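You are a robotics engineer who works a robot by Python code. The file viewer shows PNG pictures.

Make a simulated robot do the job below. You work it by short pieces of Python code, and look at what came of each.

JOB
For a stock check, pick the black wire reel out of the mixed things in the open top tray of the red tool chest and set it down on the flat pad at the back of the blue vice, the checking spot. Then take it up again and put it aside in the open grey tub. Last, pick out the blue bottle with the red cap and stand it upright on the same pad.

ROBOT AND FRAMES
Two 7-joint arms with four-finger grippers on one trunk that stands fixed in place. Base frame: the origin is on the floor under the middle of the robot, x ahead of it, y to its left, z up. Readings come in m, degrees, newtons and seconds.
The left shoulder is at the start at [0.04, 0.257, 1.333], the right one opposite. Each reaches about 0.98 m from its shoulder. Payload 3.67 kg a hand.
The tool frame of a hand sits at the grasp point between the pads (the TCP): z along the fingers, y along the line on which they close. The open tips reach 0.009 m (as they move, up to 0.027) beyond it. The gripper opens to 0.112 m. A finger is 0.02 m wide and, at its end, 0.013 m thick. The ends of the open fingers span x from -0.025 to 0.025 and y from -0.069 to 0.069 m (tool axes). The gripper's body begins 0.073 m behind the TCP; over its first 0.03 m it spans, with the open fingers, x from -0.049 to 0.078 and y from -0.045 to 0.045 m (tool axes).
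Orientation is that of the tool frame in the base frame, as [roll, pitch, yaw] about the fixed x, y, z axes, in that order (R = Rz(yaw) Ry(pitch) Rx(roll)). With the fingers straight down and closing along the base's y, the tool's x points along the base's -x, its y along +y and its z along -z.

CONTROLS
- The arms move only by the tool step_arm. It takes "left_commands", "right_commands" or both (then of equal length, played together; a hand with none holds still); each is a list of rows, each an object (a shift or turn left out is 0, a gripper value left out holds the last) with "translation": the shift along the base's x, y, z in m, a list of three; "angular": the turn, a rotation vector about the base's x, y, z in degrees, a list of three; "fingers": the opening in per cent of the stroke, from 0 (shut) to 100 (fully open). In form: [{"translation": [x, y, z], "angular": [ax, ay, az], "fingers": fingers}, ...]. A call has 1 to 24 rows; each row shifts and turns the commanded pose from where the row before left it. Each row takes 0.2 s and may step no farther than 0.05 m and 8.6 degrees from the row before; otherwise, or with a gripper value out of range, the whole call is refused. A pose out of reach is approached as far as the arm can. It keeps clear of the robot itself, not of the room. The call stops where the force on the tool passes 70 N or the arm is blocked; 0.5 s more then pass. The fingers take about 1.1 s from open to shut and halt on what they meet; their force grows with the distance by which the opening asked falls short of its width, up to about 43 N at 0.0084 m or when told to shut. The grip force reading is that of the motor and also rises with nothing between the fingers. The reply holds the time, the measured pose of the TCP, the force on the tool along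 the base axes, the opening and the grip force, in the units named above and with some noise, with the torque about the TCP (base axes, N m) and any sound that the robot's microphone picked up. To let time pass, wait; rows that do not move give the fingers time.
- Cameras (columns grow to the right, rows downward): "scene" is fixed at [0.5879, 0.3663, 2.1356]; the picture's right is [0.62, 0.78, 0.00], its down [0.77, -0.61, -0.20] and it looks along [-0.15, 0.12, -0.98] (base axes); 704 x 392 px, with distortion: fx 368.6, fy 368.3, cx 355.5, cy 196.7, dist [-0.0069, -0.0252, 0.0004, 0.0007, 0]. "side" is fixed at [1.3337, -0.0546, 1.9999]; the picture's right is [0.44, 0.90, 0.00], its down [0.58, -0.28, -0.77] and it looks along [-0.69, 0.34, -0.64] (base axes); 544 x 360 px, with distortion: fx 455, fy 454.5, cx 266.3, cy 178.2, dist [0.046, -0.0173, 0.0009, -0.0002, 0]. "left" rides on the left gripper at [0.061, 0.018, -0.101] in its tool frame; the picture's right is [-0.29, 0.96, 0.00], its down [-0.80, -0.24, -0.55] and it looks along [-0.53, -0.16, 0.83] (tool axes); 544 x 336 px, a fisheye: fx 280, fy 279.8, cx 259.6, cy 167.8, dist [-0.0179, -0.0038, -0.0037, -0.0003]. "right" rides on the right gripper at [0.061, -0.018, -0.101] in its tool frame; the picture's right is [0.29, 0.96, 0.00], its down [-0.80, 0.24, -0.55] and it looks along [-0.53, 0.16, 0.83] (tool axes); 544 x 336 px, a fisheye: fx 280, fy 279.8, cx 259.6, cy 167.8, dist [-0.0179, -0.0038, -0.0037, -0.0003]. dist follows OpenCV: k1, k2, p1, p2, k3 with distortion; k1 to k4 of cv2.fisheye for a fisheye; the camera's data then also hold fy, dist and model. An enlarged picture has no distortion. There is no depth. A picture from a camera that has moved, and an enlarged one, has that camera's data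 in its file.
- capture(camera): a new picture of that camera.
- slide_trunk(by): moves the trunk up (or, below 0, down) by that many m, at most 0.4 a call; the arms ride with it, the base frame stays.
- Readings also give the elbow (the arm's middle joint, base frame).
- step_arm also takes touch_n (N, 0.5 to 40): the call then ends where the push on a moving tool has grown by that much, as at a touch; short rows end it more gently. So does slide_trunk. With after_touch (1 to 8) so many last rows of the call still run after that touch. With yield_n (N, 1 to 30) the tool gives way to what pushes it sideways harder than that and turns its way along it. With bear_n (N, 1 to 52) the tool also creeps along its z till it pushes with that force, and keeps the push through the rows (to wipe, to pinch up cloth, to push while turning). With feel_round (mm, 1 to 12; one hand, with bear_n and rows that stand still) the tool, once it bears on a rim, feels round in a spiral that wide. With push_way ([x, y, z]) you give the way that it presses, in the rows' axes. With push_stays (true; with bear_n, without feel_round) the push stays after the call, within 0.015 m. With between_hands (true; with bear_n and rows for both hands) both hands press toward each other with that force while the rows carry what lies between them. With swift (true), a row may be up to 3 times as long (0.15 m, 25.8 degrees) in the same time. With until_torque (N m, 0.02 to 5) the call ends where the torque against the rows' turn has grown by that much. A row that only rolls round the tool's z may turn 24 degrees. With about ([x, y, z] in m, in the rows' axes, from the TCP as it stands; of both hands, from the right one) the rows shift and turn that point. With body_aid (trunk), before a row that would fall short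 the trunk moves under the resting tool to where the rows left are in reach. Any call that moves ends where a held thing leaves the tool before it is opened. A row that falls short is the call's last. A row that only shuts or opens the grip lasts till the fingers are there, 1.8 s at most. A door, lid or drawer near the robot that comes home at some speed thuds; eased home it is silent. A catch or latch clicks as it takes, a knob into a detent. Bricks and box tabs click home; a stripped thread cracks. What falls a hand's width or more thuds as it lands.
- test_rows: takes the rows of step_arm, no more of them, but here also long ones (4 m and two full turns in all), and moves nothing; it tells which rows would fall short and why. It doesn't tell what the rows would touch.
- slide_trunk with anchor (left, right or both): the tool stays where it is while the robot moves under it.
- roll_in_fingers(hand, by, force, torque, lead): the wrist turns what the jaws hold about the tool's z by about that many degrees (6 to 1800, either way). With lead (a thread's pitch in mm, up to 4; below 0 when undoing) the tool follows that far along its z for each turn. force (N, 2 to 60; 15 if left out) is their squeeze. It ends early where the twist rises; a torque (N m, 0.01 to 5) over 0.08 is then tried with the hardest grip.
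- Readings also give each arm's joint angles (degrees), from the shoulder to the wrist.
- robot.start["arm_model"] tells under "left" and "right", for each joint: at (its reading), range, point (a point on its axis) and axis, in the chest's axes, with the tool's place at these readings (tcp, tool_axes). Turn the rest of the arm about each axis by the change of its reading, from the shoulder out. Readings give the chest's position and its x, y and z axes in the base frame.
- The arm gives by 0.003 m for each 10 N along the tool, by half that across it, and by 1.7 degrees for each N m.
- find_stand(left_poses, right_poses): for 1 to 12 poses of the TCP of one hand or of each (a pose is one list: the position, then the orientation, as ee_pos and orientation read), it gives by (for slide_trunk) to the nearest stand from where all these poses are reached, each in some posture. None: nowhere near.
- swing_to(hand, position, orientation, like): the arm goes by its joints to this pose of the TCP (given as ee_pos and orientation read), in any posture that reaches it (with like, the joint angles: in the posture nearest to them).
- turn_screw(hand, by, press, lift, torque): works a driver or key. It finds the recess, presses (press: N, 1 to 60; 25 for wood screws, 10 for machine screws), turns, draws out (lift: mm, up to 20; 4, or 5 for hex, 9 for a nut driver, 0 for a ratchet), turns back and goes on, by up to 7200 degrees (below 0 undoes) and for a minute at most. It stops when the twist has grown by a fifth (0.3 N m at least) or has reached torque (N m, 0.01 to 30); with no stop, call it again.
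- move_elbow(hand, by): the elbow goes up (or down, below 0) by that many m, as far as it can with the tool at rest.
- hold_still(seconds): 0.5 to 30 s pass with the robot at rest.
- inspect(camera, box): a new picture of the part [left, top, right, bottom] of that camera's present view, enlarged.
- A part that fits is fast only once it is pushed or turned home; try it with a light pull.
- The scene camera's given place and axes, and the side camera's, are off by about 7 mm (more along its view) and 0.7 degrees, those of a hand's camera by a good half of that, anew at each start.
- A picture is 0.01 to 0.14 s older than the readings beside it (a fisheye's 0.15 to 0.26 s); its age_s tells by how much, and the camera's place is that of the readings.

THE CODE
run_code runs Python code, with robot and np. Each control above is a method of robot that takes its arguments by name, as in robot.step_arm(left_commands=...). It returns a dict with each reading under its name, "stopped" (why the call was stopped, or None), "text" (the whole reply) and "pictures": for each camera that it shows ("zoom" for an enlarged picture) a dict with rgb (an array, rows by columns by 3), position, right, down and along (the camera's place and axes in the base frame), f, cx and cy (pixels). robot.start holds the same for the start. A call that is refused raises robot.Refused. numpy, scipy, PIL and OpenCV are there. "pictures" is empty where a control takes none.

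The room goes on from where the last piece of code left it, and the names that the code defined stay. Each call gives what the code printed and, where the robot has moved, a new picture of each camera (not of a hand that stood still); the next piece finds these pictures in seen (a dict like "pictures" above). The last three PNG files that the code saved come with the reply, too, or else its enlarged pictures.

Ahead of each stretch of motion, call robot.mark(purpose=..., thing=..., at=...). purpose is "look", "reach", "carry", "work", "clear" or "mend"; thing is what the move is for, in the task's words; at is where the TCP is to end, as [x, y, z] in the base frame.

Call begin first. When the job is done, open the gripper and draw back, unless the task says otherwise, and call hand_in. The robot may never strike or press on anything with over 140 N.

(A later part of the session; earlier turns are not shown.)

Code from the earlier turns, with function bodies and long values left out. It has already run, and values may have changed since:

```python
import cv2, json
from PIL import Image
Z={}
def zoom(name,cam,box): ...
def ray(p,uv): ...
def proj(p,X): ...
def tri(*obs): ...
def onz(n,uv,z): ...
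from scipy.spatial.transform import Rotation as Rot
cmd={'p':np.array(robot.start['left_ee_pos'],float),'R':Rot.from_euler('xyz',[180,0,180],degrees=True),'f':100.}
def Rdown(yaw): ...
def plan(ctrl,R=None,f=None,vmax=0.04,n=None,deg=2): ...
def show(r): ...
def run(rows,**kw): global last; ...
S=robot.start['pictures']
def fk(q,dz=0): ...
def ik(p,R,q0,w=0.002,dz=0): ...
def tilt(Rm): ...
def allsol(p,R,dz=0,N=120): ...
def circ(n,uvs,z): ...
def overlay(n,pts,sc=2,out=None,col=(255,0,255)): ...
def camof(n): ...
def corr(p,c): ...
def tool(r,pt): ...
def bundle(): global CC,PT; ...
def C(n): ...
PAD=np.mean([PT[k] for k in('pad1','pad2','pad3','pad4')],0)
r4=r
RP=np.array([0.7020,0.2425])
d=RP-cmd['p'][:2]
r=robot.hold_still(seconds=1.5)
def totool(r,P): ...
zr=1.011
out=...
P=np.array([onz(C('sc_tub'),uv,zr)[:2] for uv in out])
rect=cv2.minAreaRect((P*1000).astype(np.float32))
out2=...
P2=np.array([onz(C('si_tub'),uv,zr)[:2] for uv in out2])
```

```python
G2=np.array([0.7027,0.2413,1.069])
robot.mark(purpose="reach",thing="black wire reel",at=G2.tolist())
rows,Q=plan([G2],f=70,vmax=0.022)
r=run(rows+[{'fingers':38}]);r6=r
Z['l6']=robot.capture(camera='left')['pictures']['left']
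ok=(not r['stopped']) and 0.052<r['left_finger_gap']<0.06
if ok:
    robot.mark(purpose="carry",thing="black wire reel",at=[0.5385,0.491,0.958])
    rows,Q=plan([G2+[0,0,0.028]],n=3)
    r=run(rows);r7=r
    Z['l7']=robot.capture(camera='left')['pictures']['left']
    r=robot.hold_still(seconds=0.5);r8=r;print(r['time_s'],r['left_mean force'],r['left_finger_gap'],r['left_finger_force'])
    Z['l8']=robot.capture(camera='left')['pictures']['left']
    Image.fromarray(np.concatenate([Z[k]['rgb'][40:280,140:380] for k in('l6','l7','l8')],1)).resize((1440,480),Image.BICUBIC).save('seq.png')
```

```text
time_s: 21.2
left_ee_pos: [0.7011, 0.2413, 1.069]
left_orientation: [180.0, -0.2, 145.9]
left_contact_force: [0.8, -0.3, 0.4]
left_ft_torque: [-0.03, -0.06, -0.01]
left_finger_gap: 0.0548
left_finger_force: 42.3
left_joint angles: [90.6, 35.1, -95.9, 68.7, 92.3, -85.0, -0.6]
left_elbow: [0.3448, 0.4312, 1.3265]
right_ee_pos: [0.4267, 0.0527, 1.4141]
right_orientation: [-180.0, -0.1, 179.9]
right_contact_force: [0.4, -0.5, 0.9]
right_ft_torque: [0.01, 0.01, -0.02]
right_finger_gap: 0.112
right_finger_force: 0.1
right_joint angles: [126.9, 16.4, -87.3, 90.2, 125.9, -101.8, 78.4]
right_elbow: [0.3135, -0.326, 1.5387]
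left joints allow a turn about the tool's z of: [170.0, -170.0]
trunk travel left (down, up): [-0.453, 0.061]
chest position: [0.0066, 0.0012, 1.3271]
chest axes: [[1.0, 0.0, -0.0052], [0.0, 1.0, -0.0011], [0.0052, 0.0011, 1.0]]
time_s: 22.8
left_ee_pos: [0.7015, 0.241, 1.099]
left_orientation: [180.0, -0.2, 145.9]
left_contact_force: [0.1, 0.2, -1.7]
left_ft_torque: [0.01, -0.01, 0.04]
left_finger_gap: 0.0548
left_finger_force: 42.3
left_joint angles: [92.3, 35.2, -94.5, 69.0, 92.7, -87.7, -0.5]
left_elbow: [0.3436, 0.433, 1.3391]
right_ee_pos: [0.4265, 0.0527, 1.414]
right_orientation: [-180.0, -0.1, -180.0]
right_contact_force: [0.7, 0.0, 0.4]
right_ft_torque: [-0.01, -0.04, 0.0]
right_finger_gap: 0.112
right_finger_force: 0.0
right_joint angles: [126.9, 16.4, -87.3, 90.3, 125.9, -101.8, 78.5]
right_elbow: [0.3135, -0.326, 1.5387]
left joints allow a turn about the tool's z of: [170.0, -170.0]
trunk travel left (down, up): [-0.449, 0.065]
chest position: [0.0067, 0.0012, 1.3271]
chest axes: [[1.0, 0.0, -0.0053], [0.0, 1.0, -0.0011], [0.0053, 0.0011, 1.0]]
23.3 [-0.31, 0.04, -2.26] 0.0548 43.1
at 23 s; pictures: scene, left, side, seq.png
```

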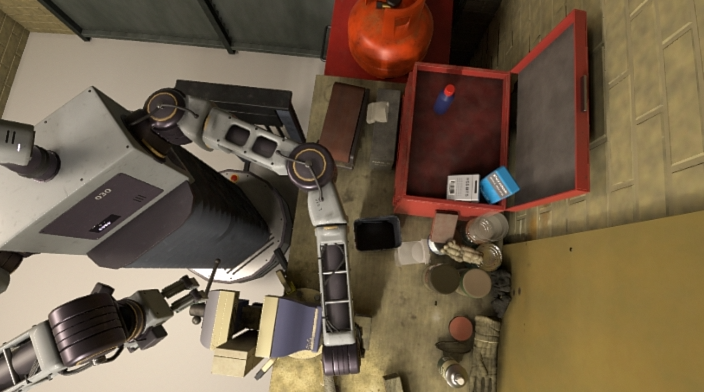

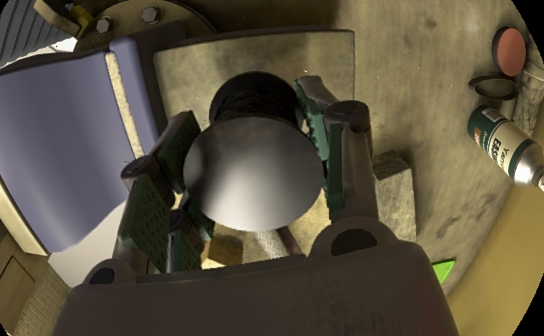

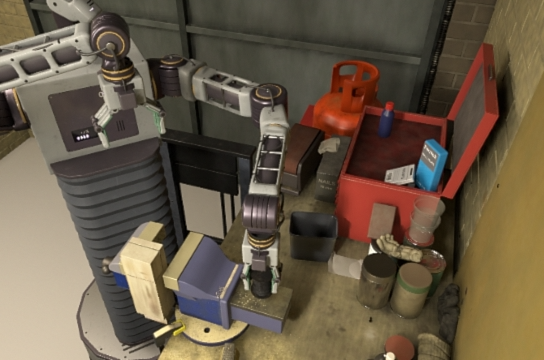

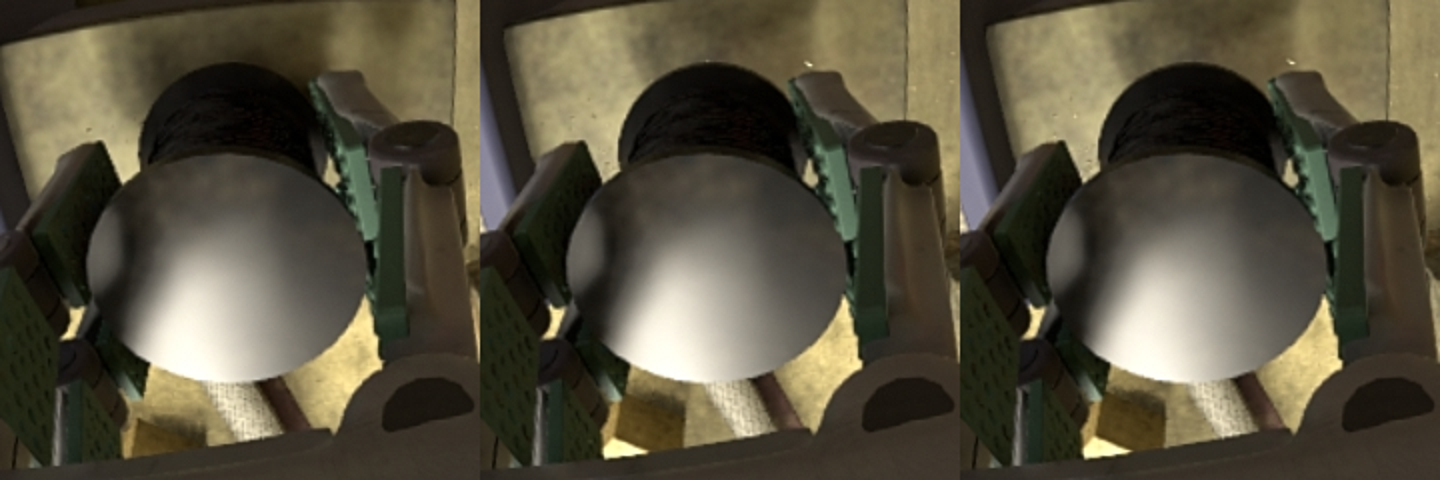

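```python
TB=np.array([0.539,0.491])
robot.mark(purpose="carry",thing="black wire reel",at=[0.539,0.491,0.958])
rows,Q=plan([[0.69,0.26,1.135],[0.548,0.477,1.14],[TB[0],TB[1],1.10]],R=Rdown(-33),vmax=0.035)
print(len(rows))
r=run(rows);r9=r
Z['l9']=robot.capture(camera='left')['pictures']['left']
zoom('si9','side',[270,170,365,275]);zoom('l9z','left',[120,10,400,260])
```

```text
13
time_s: 26.3
left_ee_pos: [0.5379, 0.4903, 1.102]
left_orientation: [179.9, -0.2, 147.0]
left_contact_force: [-0.7, -0.1, -2.9]
left_ft_torque: [-0.01, 0.04, 0.02]
left_finger_gap: 0.0548
left_finger_force: 43.0
left_joint angles: [94.4, 77.6, -95.3, 97.6, 90.5, -89.0, -13.2]
left_elbow: [0.1465, 0.5917, 1.335]
right_ee_pos: [0.4269, 0.0525, 1.414]
right_orientation: [-180.0, -0.1, 179.9]
right_contact_force: [0.2, 0.4, -0.5]
right_ft_torque: [0.01, -0.01, 0.01]
right_finger_gap: 0.112
right_finger_force: 0.0
right_joint angles: [126.8, 16.6, -87.4, 90.2, 125.8, -101.8, 78.2]
right_elbow: [0.3173, -0.3285, 1.5362]
left joints allow a turn about the tool's z of: [150.0, -180.0]
trunk travel left (down, up): [-0.449, 0.065]
chest position: [0.0065, 0.0029, 1.3292]
chest axes: [[1.0, 0.0, -0.0044], [0.0, 1.0, -0.0022], [0.0044, 0.0022, 1.0]]
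si9 {'position': array([ 1.3337, -0.0546,  1.9999]), 'right': array([0.4427, 0.8967, 0.    ]), 'down': array([ 0.5759, -0.2843, -0.7665]), 'along': array([-0.6873,  0.3394, -0.6423]), 'f': 1556.2, 'cx': 97.1, 'cy': 27.8, 'age_s': 0.056, 'rgb': (358, 544, 3)}
l9z {'position': array([0.4983, 0.5385, 1.203 ]), 'right': array([0.7645, 0.6446, 0.001 ]), 'down': array([ 0.538 , -0.639 ,  0.5497]), 'along': array([ 0.3549, -0.4198, -0.8353]), 'f': 428.5, 'cx': 270.8, 'cy': 344.1, 'age_s': 0.195, 'rgb': (544, 544, 3)}
at 26 s; pictures: scene, left, side, si9.png, l9z.png
```

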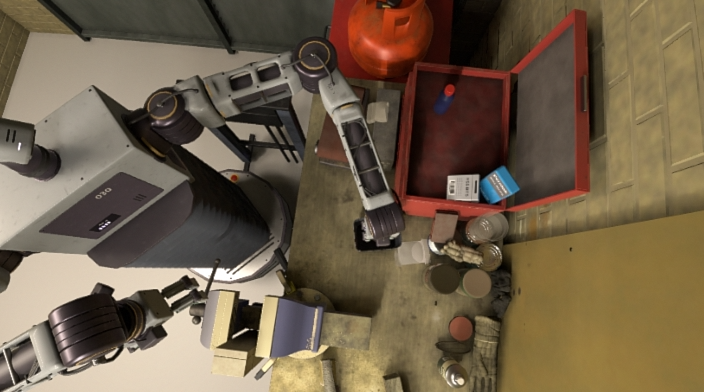

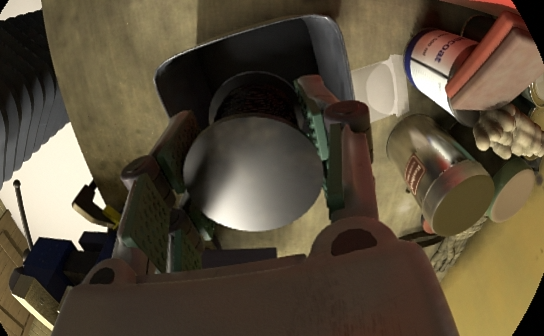

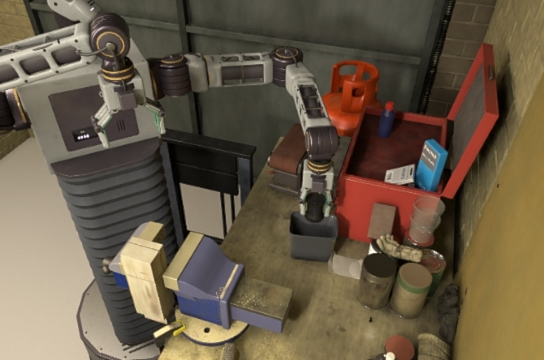

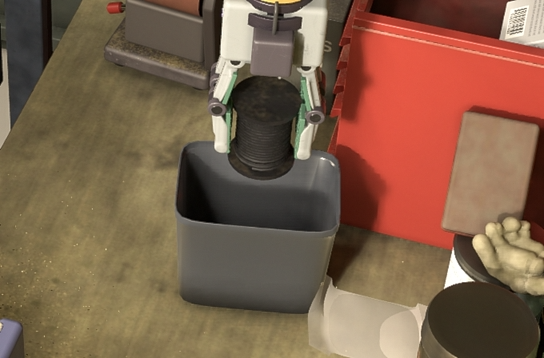

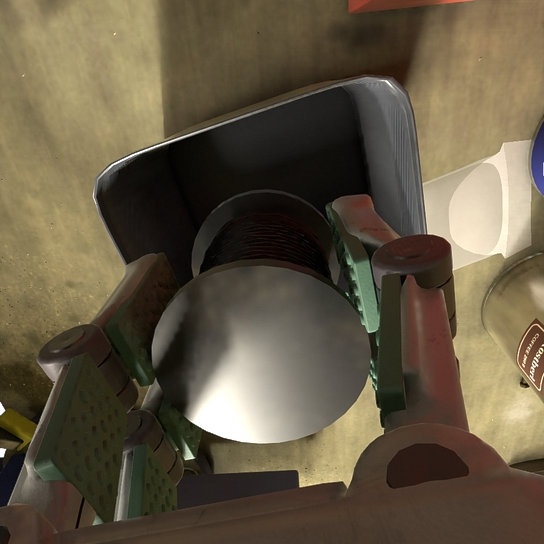

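```python
for uv in [(93,195),(120,270),(110,165),(240,115),(365,75),(412,100),(425,220)]:
    print(uv,totool(r9,onz(C('l9z'),uv,1.011)))
print('chest foot',totool(r9,tri((C('l9z'),(350,13)),(C('sc_tub'),(373,66)),(C('si_tub'),(325,155)))[0]))
print('chest top corner',totool(r9,PT['c2']))
for uv,z in [((178,352),1.0),((181,345),1.05),((188,338),1.1)]: print('handle',totool(r9,onz(C('sc_tray'),uv,z)))
zoom('sc9','scene',[340,180,430,265]);zoom('r9','right',[370,40,530,200]);zoom('si9b','side',[285,125,365,215])
```

```text
(93, 195) [ 0.0381 -0.0675  0.091 ]
(120, 270) [ 0.0022 -0.0731  0.0909]
(110, 165) [ 0.0472 -0.0541  0.0911]
(240, 115) [0.049  0.0056 0.0912]
(365, 75) [0.048  0.0563 0.0913]
(412, 100) [0.0343 0.0727 0.0912]
(425, 220) [-0.0158  0.0729  0.0911]
chest foot [0.0725 0.0723 0.2046]
chest top corner [ 0.0725  0.0699 -0.0424]
handle [0.0855 0.0618 0.1024]
handle [0.0854 0.0605 0.0524]
handle [0.0842 0.0634 0.0024]
sc9 {'position': array([0.5879, 0.3663, 2.1356]), 'right': array([0.6205, 0.7842, 0.    ]), 'down': array([ 0.7691, -0.6086, -0.1952]), 'along': array([-0.153 ,  0.1211, -0.9808]), 'f': 1690.6, 'cx': 216.6, 'cy': 76.7, 'age_s': 0.027, 'rgb': (390, 704, 3)}
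r9 {'position': array([0.3661, 0.0323, 1.5148]), 'right': array([-0.2898,  0.9571, -0.0001]), 'down': array([0.7973, 0.2415, 0.5533]), 'along': array([ 0.5295,  0.1603, -0.833 ]), 'f': 391.6, 'cx': -164.4, 'cy': 403.3, 'age_s': 0.208, 'rgb': (544, 544, 3)}
si9b {'position': array([ 1.3337, -0.0546,  1.9999]), 'right': array([0.4427, 0.8967, 0.    ]), 'down': array([ 0.5759, -0.2843, -0.7665]), 'along': array([-0.6873,  0.3394, -0.6423]), 'f': 1810.6, 'cx': 38.8, 'cy': 211.8, 'age_s': 0.056, 'rgb': (358, 544, 3)}
at 26 s; pictures: sc9.png, r9.png, si9b.png
```

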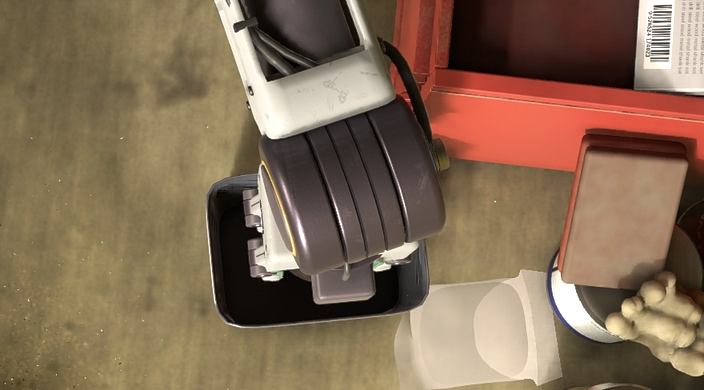

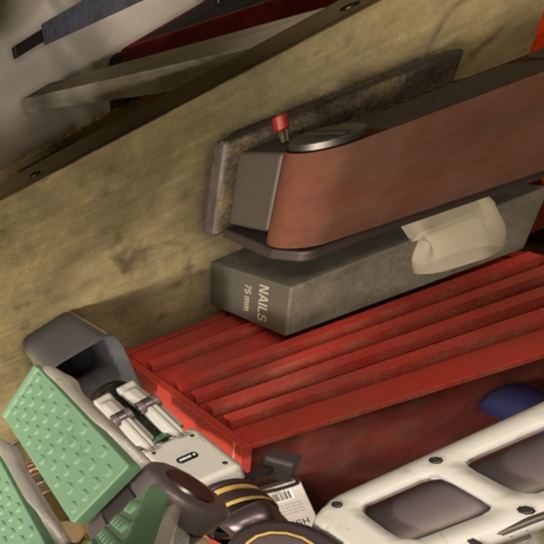

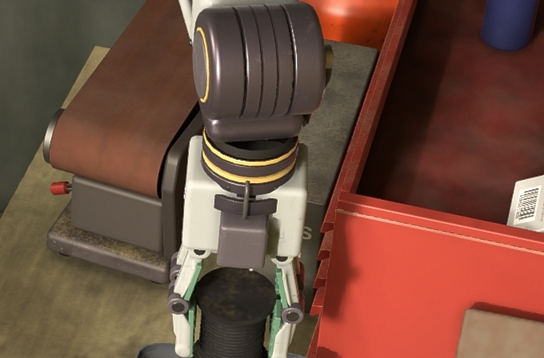

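```python
fit=tri((C('sc9'),(441,153)),(C('si9b'),(330,60)));print('cable fitting',fit,totool(r9,fit[0]))
assert fit[0][2]-0.145>1.165 or np.linalg.norm(fit[0][:2]-PT['c2'][:2])>0.03
T2=np.array([0.542,0.489])
robot.mark(purpose="carry",thing="black wire reel",at=[0.542,0.489,0.957])
rows,Q=plan([[T2[0],T2[1],1.06],[T2[0],T2[1],0.975]],vmax=0.028)
r=run(rows)
if not r['stopped'] and r['left_contact_force'][2]<0:
    r=run([{'translation':[0,0,-0.004]}]*3+[{'translation':[0,0,-0.0025]}]*8,touch_n=2.5)
r10=r
zoom('si10','side',[275,185,360,275])
```

```text
cable fitting (array([0.5558, 0.5337, 1.3182]), [0.0015, 0.0015]) [ 0.0094  0.0465 -0.2161]
time_s: 28.2
left_ee_pos: [0.5413, 0.489, 0.9757]
left_orientation: [-180.0, -0.2, 147.0]
left_contact_force: [0.7, 0.9, -2.3]
left_ft_torque: [-0.02, -0.01, -0.02]
left_finger_gap: 0.0548
left_finger_force: 42.8
left_joint angles: [85.2, 74.2, -101.4, 93.8, 87.3, -74.1, -13.0]
left_elbow: [0.1639, 0.5864, 1.3103]
right_ee_pos: [0.4266, 0.0528, 1.4141]
right_orientation: [-180.0, -0.1, -180.0]
right_contact_force: [-0.3, -0.3, 0.2]
right_ft_torque: [-0.01, -0.02, 0.0]
right_finger_gap: 0.112
right_finger_force: 0.0
right_joint angles: [126.8, 16.6, -87.3, 90.3, 125.8, -101.8, 78.3]
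right_elbow: [0.3173, -0.3285, 1.5362]
left joints allow a turn about the tool's z of: [150.0, -180.0]
trunk travel left (down, up): [-0.449, 0.065]
chest position: [0.0064, 0.0031, 1.3293]
chest axes: [[1.0, 0.0, -0.0044], [0.0, 1.0, -0.0023], [0.0044, 0.0023, 1.0]]
time_s: 30.4
left_ee_pos: [0.5427, 0.4892, 0.9546]
left_orientation: [-180.0, -0.2, 147.0]
left_contact_force: [-0.3, 0.2, -2.4]
left_ft_torque: [0.0, 0.02, 0.0]
left_finger_gap: 0.0551
left_finger_force: 42.3
left_joint angles: [83.2, 73.4, -101.7, 92.6, 86.8, -72.0, -13.2]
left_elbow: [0.1671, 0.5819, 1.3103]
right_ee_pos: [0.4269, 0.0512, 1.4135]
right_orientation: [-180.0, -0.1, -180.0]
right_contact_force: [-0.1, -0.4, -0.4]
right_ft_torque: [0.0, -0.02, 0.0]
right_finger_gap: 0.112
right_finger_force: 0.0
right_joint angles: [126.8, 16.6, -87.4, 90.2, 125.8, -101.8, 78.3]
right_elbow: [0.3173, -0.3285, 1.5362]
left joints allow a turn about the tool's z of: [150.0, -180.0]
trunk travel left (down, up): [-0.449, 0.065]
chest position: [0.0067, 0.0031, 1.3293]
chest axes: [[1.0, 0.0, -0.0046], [0.0, 1.0, -0.0023], [0.0046, 0.0023, 1.0]]
stopped in row 8 (left hand): the force on the tool changed by as much as was asked; the commanded pose now lies on the row's line, as far along as the tool got
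si10 {'position': array([ 1.3337, -0.0546,  1.9999]), 'right': array([0.4427, 0.8967, 0.    ]), 'down': array([ 0.5759, -0.2843, -0.7665]), 'along': array([-0.6873,  0.3394, -0.6423]), 'f': 1815.5, 'cx': 68.0, 'cy': -27.2, 'age_s': 0.026, 'rgb': (358, 544, 3)}
at 30 s; pictures: scene, left, side, si10.png
```

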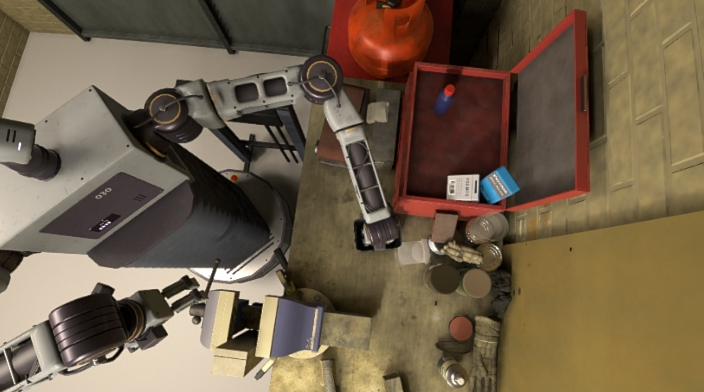

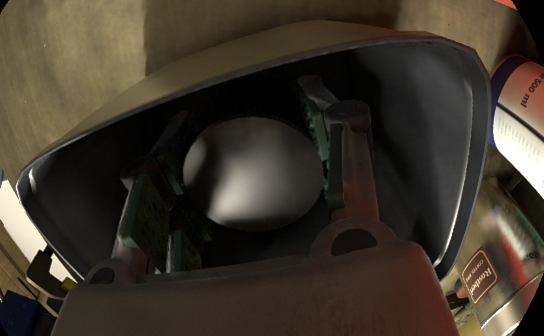

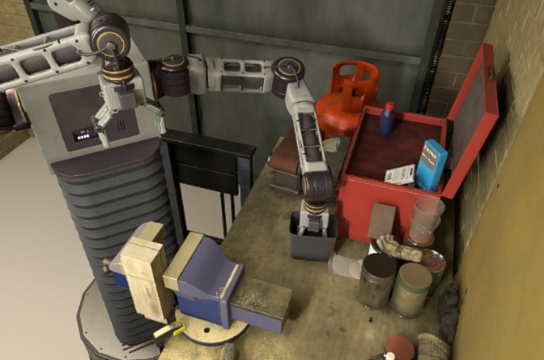

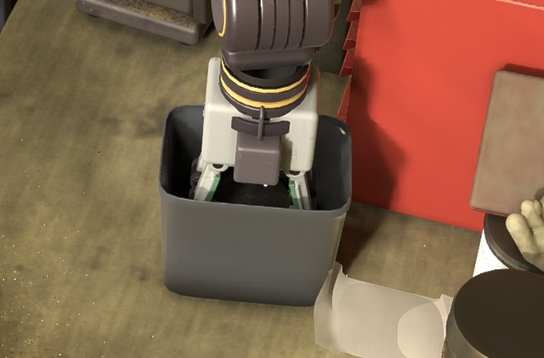

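```python
B=PT['cap']+[0.001,-0.0005,-0.002];print(B)
print('bottle base',onz(C('sc_rb'),(329,149),1.124),'width',np.linalg.norm(onz(C('si_rb'),(217,135),1.18)-onz(C('si_rb'),(290,135),1.18)))
save=dict(cmd)
cmd['p']=cmd['p']+[0,0,-0.0008];cmd['f']=64
rows,Q=plan([[0.5425,0.489,1.04],[0.54,0.485,1.28],[0.42,0.75,1.30],[B[0],B[1],1.288]],vmax=0.045)
for i,x in enumerate(rows):
    if Q[i][2]>1.15: x['fingers']=74
print(len(rows));print(Q)
rows=[{'translation':[0,0,-0.0008]},{'fingers':64}]+rows
cmd.update(save)
print(robot.test_rows(left_commands=rows)['text'])
```

```text
[0.3749 0.8523 1.2423]
bottle base [0.3727 0.8557 1.124 ] width 0.04318352694733829
19
[[0.5427 0.4892 0.9538]
 [0.5427 0.4892 0.9609]
 [0.5426 0.4891 0.9823]
 [0.5424 0.4888 1.0178]
 [0.5421 0.4884 1.0605]
 [0.5418 0.4879 1.1032]
 [0.5414 0.4872 1.1459]
 [0.54   0.4886 1.1885]
 [0.5337 0.5011 1.2286]
 [0.5214 0.5269 1.2599]
 [0.5055 0.5615 1.2788]
 [0.4882 0.5994 1.288 ]
 [0.4707 0.6382 1.2914]
 [0.4531 0.677  1.2934]
 [0.4356 0.716  1.2945]
 [0.4181 0.7549 1.2943]
 [0.4007 0.7939 1.2929]
 [0.3863 0.8264 1.2906]
 [0.3777 0.8458 1.2887]
 [0.3749 0.8523 1.288 ]]
every row is in reach
at 30 s; pictures: scene, side
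```

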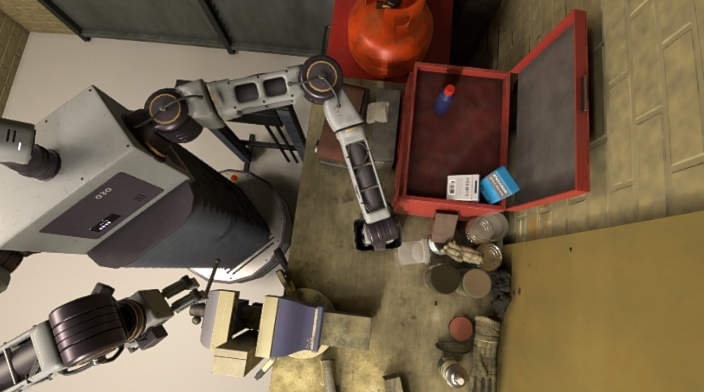

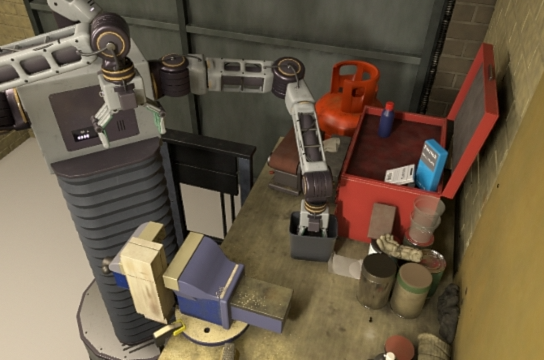

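```python
robot.mark(purpose="clear",thing="black wire reel",at=[0.542,0.489,1.06])
save=dict(cmd);cmd['p']=cmd['p']+[0,0,-0.0008]
rows,Q=plan([[0.542,0.489,1.06]],vmax=0.035);cmd.update(save)
r=run([{'translation':[0,0,-0.0008]},{'fingers':64}]+rows)
assert not r['stopped'] and r['left_finger_gap']>0.068 and abs(r['left_contact_force'][2])<1.9
robot.mark(purpose="reach",thing="blue bottle with the red cap",at=[float(B[0]),float(B[1]),1.195])
rows,Q=plan([[0.541,0.487,1.28],[0.42,0.75,1.30],[B[0],B[1],1.288]],f=70,vmax=0.045)
r=run(rows);r11=r
zoom('l11z','left',[205,55,315,165]);zoom('si11','side',[355,75,425,150]);zoom('sc11','scene',[340,200,440,275])
```

```text
time_s: 33.0
left_ee_pos: [0.5408, 0.4891, 1.0599]
left_orientation: [-179.8, -0.3, 146.8]
left_contact_force: [-0.1, 0.0, -0.3]
left_ft_torque: [-0.01, 0.0, 0.0]
left_finger_gap: 0.0721
left_finger_force: 0.1
left_joint angles: [89.1, 76.8, -94.7, 96.7, 88.9, -84.6, -13.1]
left_elbow: [0.155, 0.5909, 1.325]
right_ee_pos: [0.4264, 0.0509, 1.4138]
right_orientation: [-180.0, -0.1, -180.0]
right_contact_force: [-0.2, 0.4, -0.1]
right_ft_torque: [0.02, -0.01, 0.02]
right_finger_gap: 0.112
right_finger_force: 0.1
right_joint angles: [126.8, 16.6, -87.4, 90.2, 125.8, -101.8, 78.3]
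right_elbow: [0.3173, -0.3285, 1.5362]
left joints allow a turn about the tool's z of: [150.0, -180.0]
trunk travel left (down, up): [-0.449, 0.065]
chest position: [0.0062, 0.0028, 1.3293]
chest axes: [[1.0, 0.0, -0.0042], [0.0, 1.0, -0.0021], [0.0042, 0.0021, 1.0]]
time_s: 36.7
left_ee_pos: [0.3743, 0.8534, 1.288]
left_orientation: [-179.7, 0.1, 146.9]
left_contact_force: [-0.2, -0.1, 0.5]
left_ft_torque: [0.0, 0.02, 0.04]
left_finger_gap: 0.0773
left_finger_force: 0.1
left_joint angles: [122.7, 85.3, -93.8, 52.2, 73.5, -114.0, -69.8]
left_elbow: [0.0925, 0.6043, 1.3587]
right_ee_pos: [0.4272, 0.0515, 1.4132]
right_orientation: [-180.0, -0.1, -180.0]
right_contact_force: [0.4, -0.2, -0.8]
right_ft_torque: [0.01, 0.02, 0.0]
right_finger_gap: 0.112
right_finger_force: 0.0
right_joint angles: [126.7, 16.8, -87.4, 90.3, 125.8, -101.8, 78.1]
right_elbow: [0.317, -0.3255, 1.5362]
left joints allow a turn about the tool's z of: [100.0, -240.0]
trunk travel left (down, up): [-0.449, 0.065]
chest position: [0.0053, 0.003, 1.3285]
chest axes: [[1.0, 0.0, -0.0035], [-0.0001, 1.0, -0.003], [0.0035, 0.003, 1.0]]
l11z {'position': array([0.3331, 0.9018, 1.3882]), 'right': array([ 0.7642,  0.6449, -0.0044]), 'down': array([ 0.5387, -0.6346,  0.5542]), 'along': array([ 0.3545, -0.426 , -0.8324]), 'f': 1281.1, 'cx': 269.7, 'cy': 556.6, 'age_s': 0.179, 'rgb': (544, 544, 3)}
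si11 {'position': array([ 1.3337, -0.0546,  1.9999]), 'right': array([0.4427, 0.8967, 0.    ]), 'down': array([ 0.5759, -0.2843, -0.7665]), 'along': array([-0.6873,  0.3394, -0.6423]), 'f': 2178.6, 'cx': -317.6, 'cy': 493.1, 'age_s': 0.04, 'rgb': (358, 544, 3)}
sc11 {'position': array([0.5879, 0.3663, 2.1356]), 'right': array([0.6205, 0.7842, 0.    ]), 'down': array([ 0.7691, -0.6086, -0.1952]), 'along': array([-0.153 ,  0.1211, -0.9808]), 'f': 1917.4, 'cx': 172.5, 'cy': -17.2, 'age_s': 0.045, 'rgb': (390, 704, 3)}
at 37 s; pictures: scene, left, side, l11z.png, si11.png, sc11.png
```

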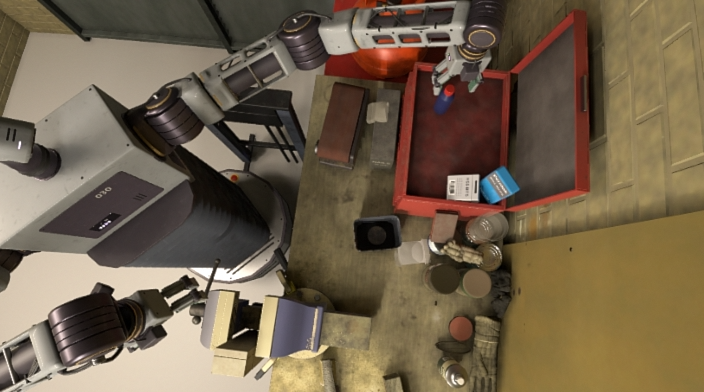

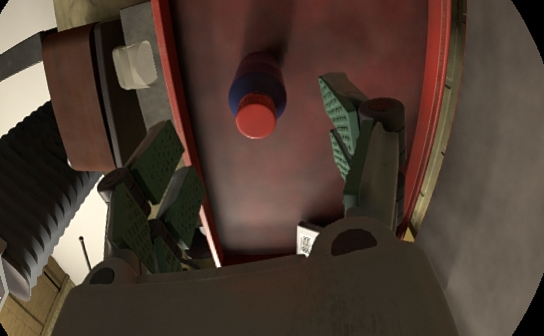

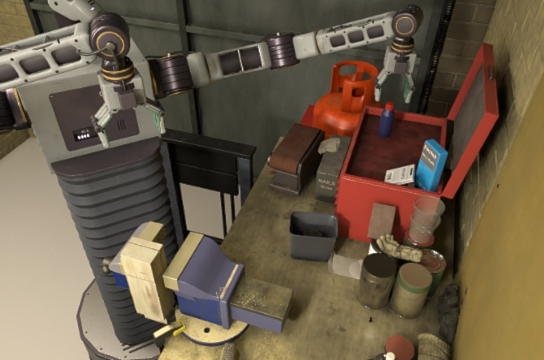

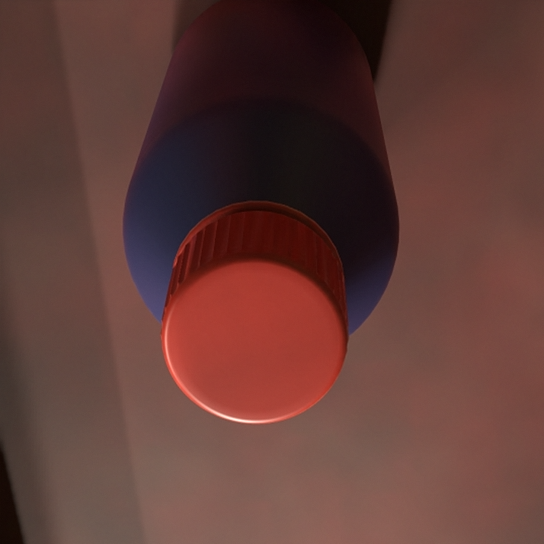

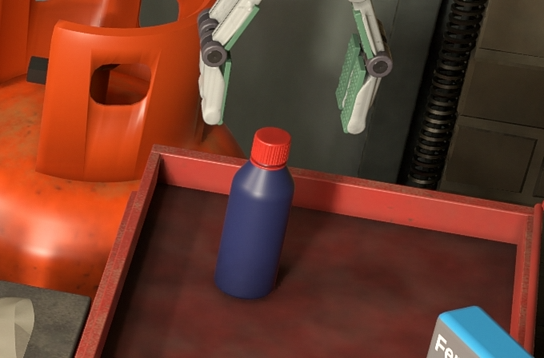

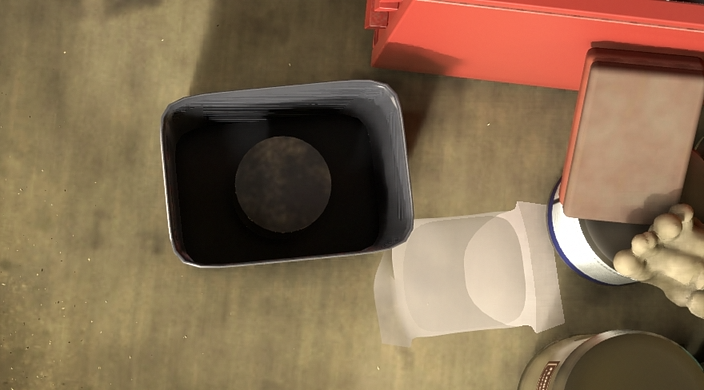

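```python
c=tri((C('l11z'),(254.5,341)),(C('si11'),(273,135.5)),(C('sc_rb'),(378.5,53.5)));print(c)
for z in (1.238,1.242,1.246): print(z,circ(C('l11z'),[(161,339),(348,339),(255,257),(254,423)],z),circ(C('sc_rb'),[(356,54),(401,54),(379,32),(378,75)],z))
for z in (1.124,1.2,1.21,1.225): print(z,proj(C('si11'),[c[0][0],c[0][1],z]))
print(circ(C('l11z'),[(123,228),(399,228),(140,290),(383,293)],1.206))
```

```text
(array([0.3733, 0.8541, 1.2433]), [0.0006, 0.0007, 0.0007])
1.238 (array([0.375 , 0.8526]), np.float64(0.0238), np.float64(0.00024)) (array([0.3725, 0.8564]), np.float64(0.0242), np.float64(0.00024))
1.242 (array([0.3739, 0.854 ]), np.float64(0.0232), np.float64(0.00023)) (array([0.3735, 0.8542]), np.float64(0.0241), np.float64(0.00024))
1.246 (array([0.3728, 0.8555]), np.float64(0.0226), np.float64(0.00023)) (array([0.3744, 0.852 ]), np.float64(0.024), np.float64(0.00023))
1.124 [[244.0776 284.4319]]
1.2 [[262.525  191.9768]]
1.21 [[265.0437 179.3538]]
1.225 [[268.8632 160.2107]]
(array([0.3735, 0.855 ]), np.float64(0.0412), np.float64(6e-05))
at 37 s; pictures: none, as the robot has not moved
```

```python
G3=np.array([0.374,0.8537,1.192])
robot.mark(purpose="reach",thing="blue bottle with the red cap",at=G3.tolist())
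rows,Q=plan([G3],f=60,vmax=0.028)
r=run(rows+[{'fingers':28}]);r12=r
Z['l12']=robot.capture(camera='left')['pictures']['left']
zoom('si12','side',[355,85,425,150])
rows,Q=plan([[G3[0],G3[1],1.28],[0.50,0.64,1.28],[PAD[0],PAD[1],1.23],[PAD[0],PAD[1],1.115]],vmax=0.042)
print(len(rows));print(Q)
print(robot.test_rows(left_commands=rows)['text'])
```

```text
time_s: 38.9
left_ee_pos: [0.3717, 0.8549, 1.1918]
left_orientation: [-179.7, 0.2, 146.9]
left_contact_force: [-0.8, 0.1, 0.1]
left_ft_torque: [-0.01, 0.0, -0.03]
left_finger_gap: 0.0404
left_finger_force: 35.3
left_joint angles: [112.7, 91.9, -97.2, 59.3, 81.5, -102.9, -66.5]
left_elbow: [0.059, 0.6082, 1.3327]
right_ee_pos: [0.4272, 0.0516, 1.4131]
right_orientation: [-180.0, -0.1, -180.0]
right_contact_force: [-1.1, -0.4, 0.0]
right_ft_torque: [-0.03, 0.03, -0.03]
right_finger_gap: 0.112
right_finger_force: 0.1
right_joint angles: [126.7, 16.8, -87.4, 90.3, 125.8, -101.8, 78.1]
right_elbow: [0.317, -0.3255, 1.5362]
left joints allow a turn about the tool's z of: [100.0, -230.0]
trunk travel left (down, up): [-0.449, 0.065]
chest position: [0.0052, 0.0031, 1.3285]
chest axes: [[1.0, 0.0, -0.0034], [0.0, 1.0, -0.0031], [0.0034, 0.0031, 1.0]]
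si12 {'position': array([ 1.3337, -0.0546,  1.9999]), 'right': array([0.4427, 0.8967, 0.    ]), 'down': array([ 0.5759, -0.2843, -0.7665]), 'along': array([-0.6873,  0.3394, -0.6423]), 'f': 2512.8, 'cx': -408.3, 'cy': 513.8, 'age_s': 0.048, 'rgb': (358, 544, 3)}
23
[[0.374  0.8537 1.192 ]
 [0.3741 0.8535 1.1987]
 [0.3757 0.8508 1.2187]
 [0.3839 0.8369 1.2479]
 [0.401  0.8079 1.2695]
 [0.421  0.774  1.2784]
 [0.4415 0.7392 1.28  ]
 [0.4616 0.7041 1.2791]
 [0.4813 0.6689 1.2774]
 [0.5006 0.6334 1.275 ]
 [0.5197 0.5979 1.2721]
 [0.5385 0.5623 1.2687]
 [0.5571 0.5266 1.265 ]
 [0.5756 0.4908 1.261 ]
 [0.5939 0.455  1.2567]
 [0.6121 0.4192 1.2518]
 [0.6301 0.3837 1.2448]
 [0.6478 0.3488 1.2349]
 [0.665  0.315  1.2208]
 [0.6808 0.2838 1.2007]
 [0.6936 0.2585 1.1721]
 [0.7    0.246  1.1417]
 [0.7014 0.2433 1.1217]
 [0.7015 0.2431 1.115 ]]
every row is in reach
at 39 s; pictures: scene, left, side, si12.png
```

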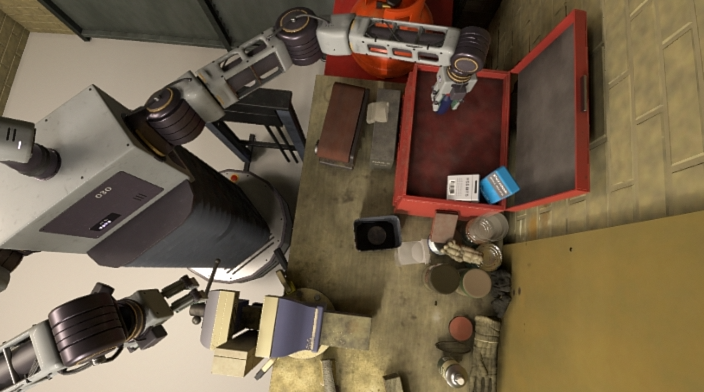

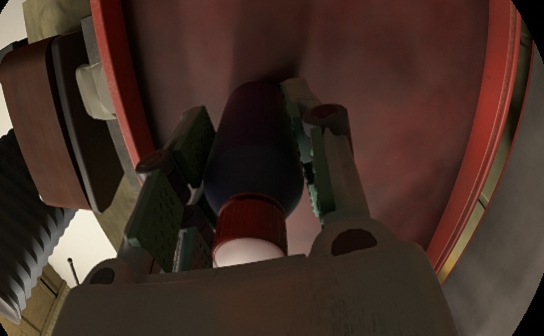

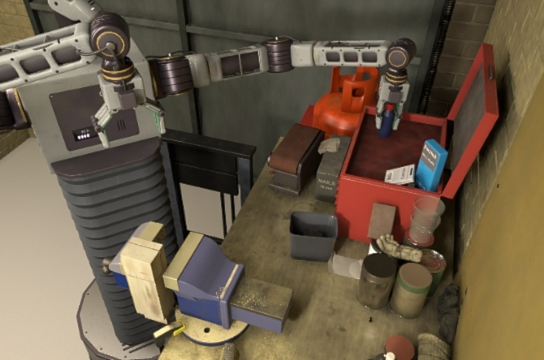

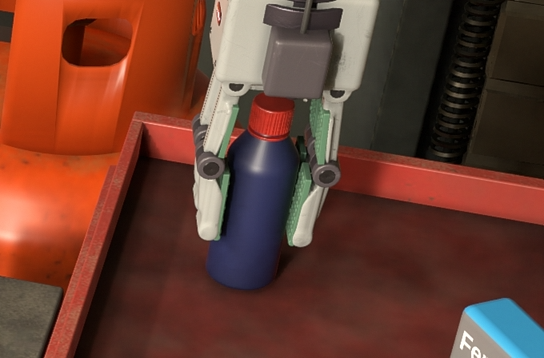

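```python
robot.mark(purpose="carry",thing="blue bottle with the red cap",at=[float(PAD[0]),float(PAD[1]),1.083])
r=run(rows);r13=r
Z['l13']=robot.capture(camera='left')['pictures']['left']
zoom('si13','side',[228,245,298,320])
Image.fromarray(np.concatenate([Z[k]['rgb'][40:280,140:380] for k in('l12','l13')],1)).resize((960,480),Image.BICUBIC).save('seq.png')
```

```text
time_s: 43.9
left_ee_pos: [0.7014, 0.2426, 1.1144]
left_orientation: [179.9, 0.1, 146.9]
left_contact_force: [0.6, 0.6, -1.9]
left_ft_torque: [0.0, 0.0, 0.01]
left_finger_gap: 0.0404
left_finger_force: 34.8
left_joint angles: [97.6, 35.3, -100.8, 69.5, 97.9, -85.9, 0.2]
left_elbow: [0.3426, 0.4347, 1.3637]
right_ee_pos: [0.4274, 0.0513, 1.4132]
right_orientation: [-180.0, -0.1, 179.9]
right_contact_force: [-0.1, -0.6, 0.6]
right_ft_torque: [0.01, 0.02, 0.01]
right_finger_gap: 0.112
right_finger_force: 0.1
right_joint angles: [126.9, 16.4, -87.3, 90.2, 125.9, -101.8, 78.5]
right_elbow: [0.3159, -0.3248, 1.5401]
left joints allow a turn about the tool's z of: [170.0, -170.0]
trunk travel left (down, up): [-0.449, 0.065]
chest position: [0.0068, 0.0016, 1.3274]
chest axes: [[1.0, -0.0001, -0.0053], [0.0001, 1.0, -0.0011], [0.0053, 0.0011, 1.0]]
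si13 {'position': array([ 1.3337, -0.0546,  1.9999]), 'right': array([0.4427, 0.8967, 0.    ]), 'down': array([ 0.5759, -0.2843, -0.7665]), 'along': array([-0.6873,  0.3394, -0.6423]), 'f': 2190.5, 'cx': 287.9, 'cy': -321.5, 'age_s': 0.031, 'rgb': (358, 544, 3)}
at 44 s; pictures: scene, left, side, si13.png, seq.png
```

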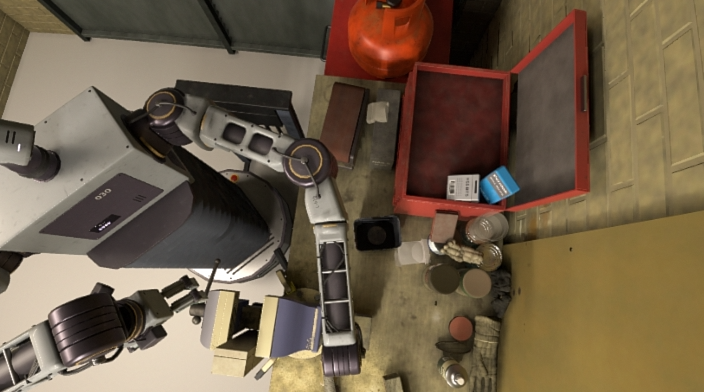

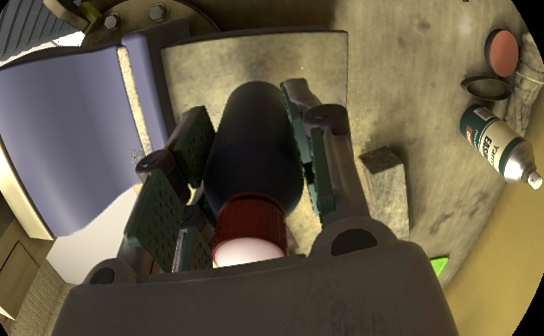

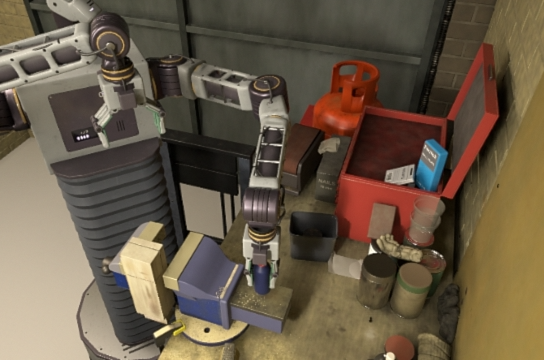

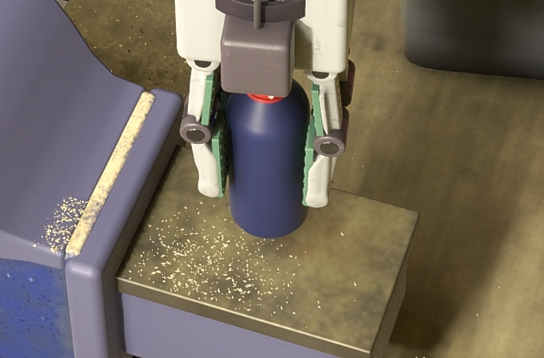

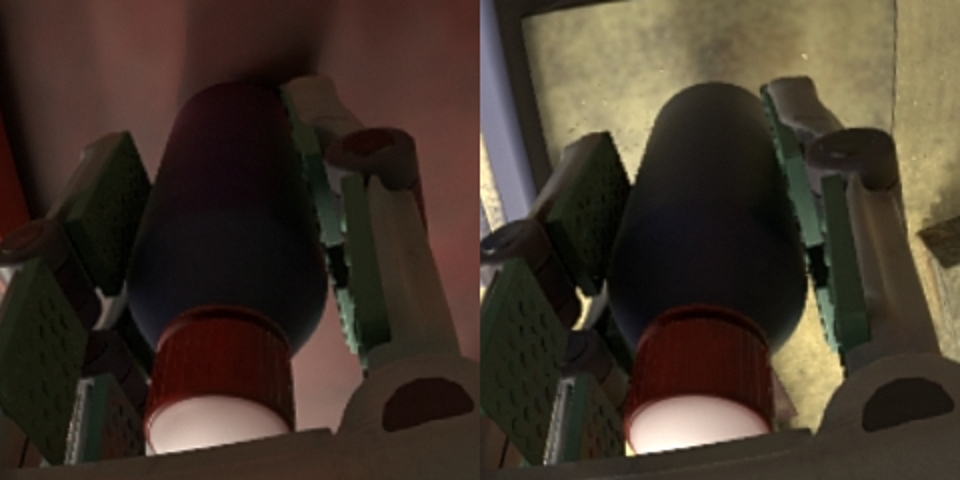

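```python
robot.mark(purpose="carry",thing="blue bottle with the red cap",at=[float(PAD[0]),float(PAD[1]),1.083])
r=run([{'translation':[0,0,-0.005]}]*5+[{'translation':[0,0,-0.002]}]*8,touch_n=3.0);r14=r
zoom('si14','side',[228,245,298,320])
```

```text
time_s: 46.6
left_ee_pos: [0.7005, 0.2436, 1.0832]
left_orientation: [-180.0, 0.0, 146.9]
left_contact_force: [-0.1, 0.1, -0.3]
left_ft_torque: [0.0, 0.03, 0.0]
left_finger_gap: 0.0404
left_finger_force: 34.6
left_joint angles: [94.8, 35.3, -100.9, 69.4, 96.4, -83.6, 0.3]
left_elbow: [0.3441, 0.4334, 1.3474]
right_ee_pos: [0.4275, 0.0516, 1.413]
right_orientation: [-180.0, -0.1, -180.0]
right_contact_force: [0.0, 0.3, 0.2]
right_ft_torque: [-0.01, 0.03, -0.03]
right_finger_gap: 0.112
right_finger_force: 0.0
right_joint angles: [126.9, 16.4, -87.3, 90.2, 125.9, -101.8, 78.4]
right_elbow: [0.3158, -0.3241, 1.5387]
left joints allow a turn about the tool's z of: [170.0, -170.0]
trunk travel left (down, up): [-0.449, 0.065]
chest position: [0.0067, 0.0017, 1.3274]
chest axes: [[1.0, 0.0, -0.0052], [0.0, 1.0, -0.0011], [0.0052, 0.0011, 1.0]]
stopped in row 11 (left hand): the force on the tool changed by as much as was asked; the commanded pose now lies on the row's line, as far along as the tool got
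si14 {'position': array([ 1.3337, -0.0546,  1.9999]), 'right': array([0.4427, 0.8967, 0.    ]), 'down': array([ 0.5759, -0.2843, -0.7665]), 'along': array([-0.6873,  0.3394, -0.6423]), 'f': 2190.5, 'cx': 287.9, 'cy': -321.5, 'age_s': 0.043, 'rgb': (358, 544, 3)}
at 47 s; pictures: scene, left, side, si14.png
```

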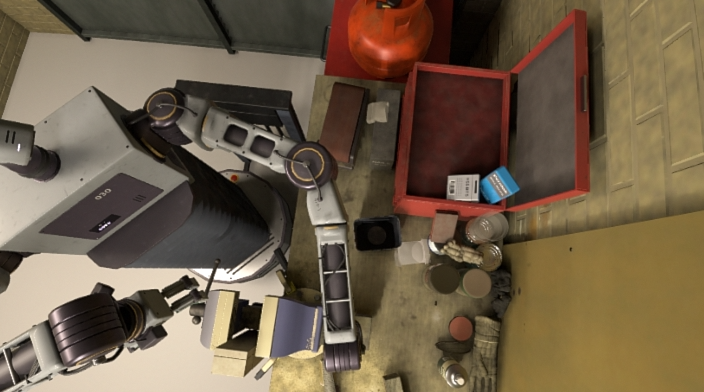

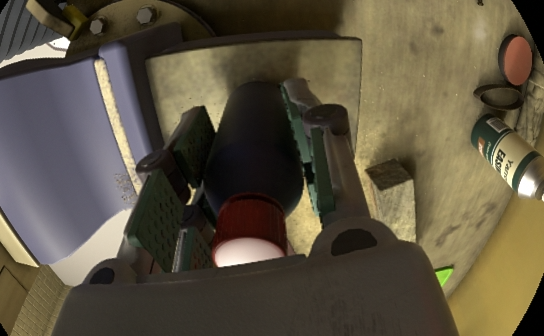

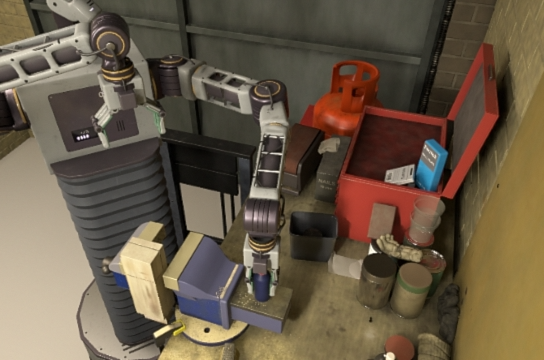

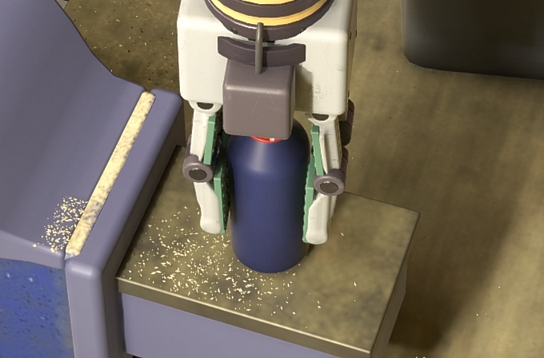

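```python
E=[0.62,0.32,1.27]
robot.mark(purpose="clear",thing="blue bottle with the red cap",at=E)
p=cmd['p'];cmd['f']=70
rows,Q=plan([[p[0],p[1],1.17],[p[0],p[1],1.25],E],f=100,vmax=0.04)
r=run([{'fingers':70}]+rows)
zoom('si15','side',[215,200,345,335]);zoom('sc15','scene',[300,205,420,370])
a=robot.capture(camera='scene')['pictures']['scene']['rgb']
Image.fromarray(np.concatenate([S['scene']['rgb'][:,180:600],a[:,180:600]],1)).resize((1470,686),Image.BICUBIC).save('cmp.png')
```

```text
time_s: 49.7
left_ee_pos: [0.621, 0.3199, 1.271]
left_orientation: [-180.0, 0.1, 146.9]
left_contact_force: [-0.7, -1.4, -0.3]
left_ft_torque: [-0.01, 0.04, -0.02]
left_finger_gap: 0.1117
left_finger_force: 0.0
left_joint angles: [109.7, 51.1, -94.9, 84.5, 101.2, -101.3, 0.8]
left_elbow: [0.2708, 0.5083, 1.4075]
right_ee_pos: [0.4275, 0.0514, 1.413]
right_orientation: [-180.0, -0.1, -180.0]
right_contact_force: [0.9, -0.1, -0.1]
right_ft_torque: [-0.01, 0.02, -0.05]
right_finger_gap: 0.112
right_finger_force: 0.0
right_joint angles: [126.8, 16.5, -87.3, 90.2, 125.8, -101.8, 78.3]
right_elbow: [0.3158, -0.3241, 1.5387]
left joints allow a turn about the tool's z of: [170.0, -170.0]
trunk travel left (down, up): [-0.449, 0.065]
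chest position: [0.0066, 0.0038, 1.3279]
chest axes: [[1.0, 0.0, -0.0047], [0.0, 1.0, -0.0015], [0.0047, 0.0015, 1.0]]
si15 {'position': array([ 1.3337, -0.0546,  1.9999]), 'right': array([0.4427, 0.8967, 0.    ]), 'down': array([ 0.5759, -0.2843, -0.7665]), 'along': array([-0.6873,  0.3394, -0.6423]), 'f': 1214.7, 'cx': 235.4, 'cy': -58.2, 'age_s': 0.053, 'rgb': (358, 544, 3)}
sc15 {'position': array([0.5879, 0.3663, 2.1356]), 'right': array([0.6205, 0.7842, 0.    ]), 'down': array([ 0.7691, -0.6086, -0.1952]), 'along': array([-0.153 ,  0.1211, -0.9808]), 'f': 868.8, 'cx': 341.3, 'cy': -19.7, 'age_s': 0.025, 'rgb': (390, 704, 3)}
at 50 s; pictures: scene, left, side, si15.png, sc15.png, cmp.png
```

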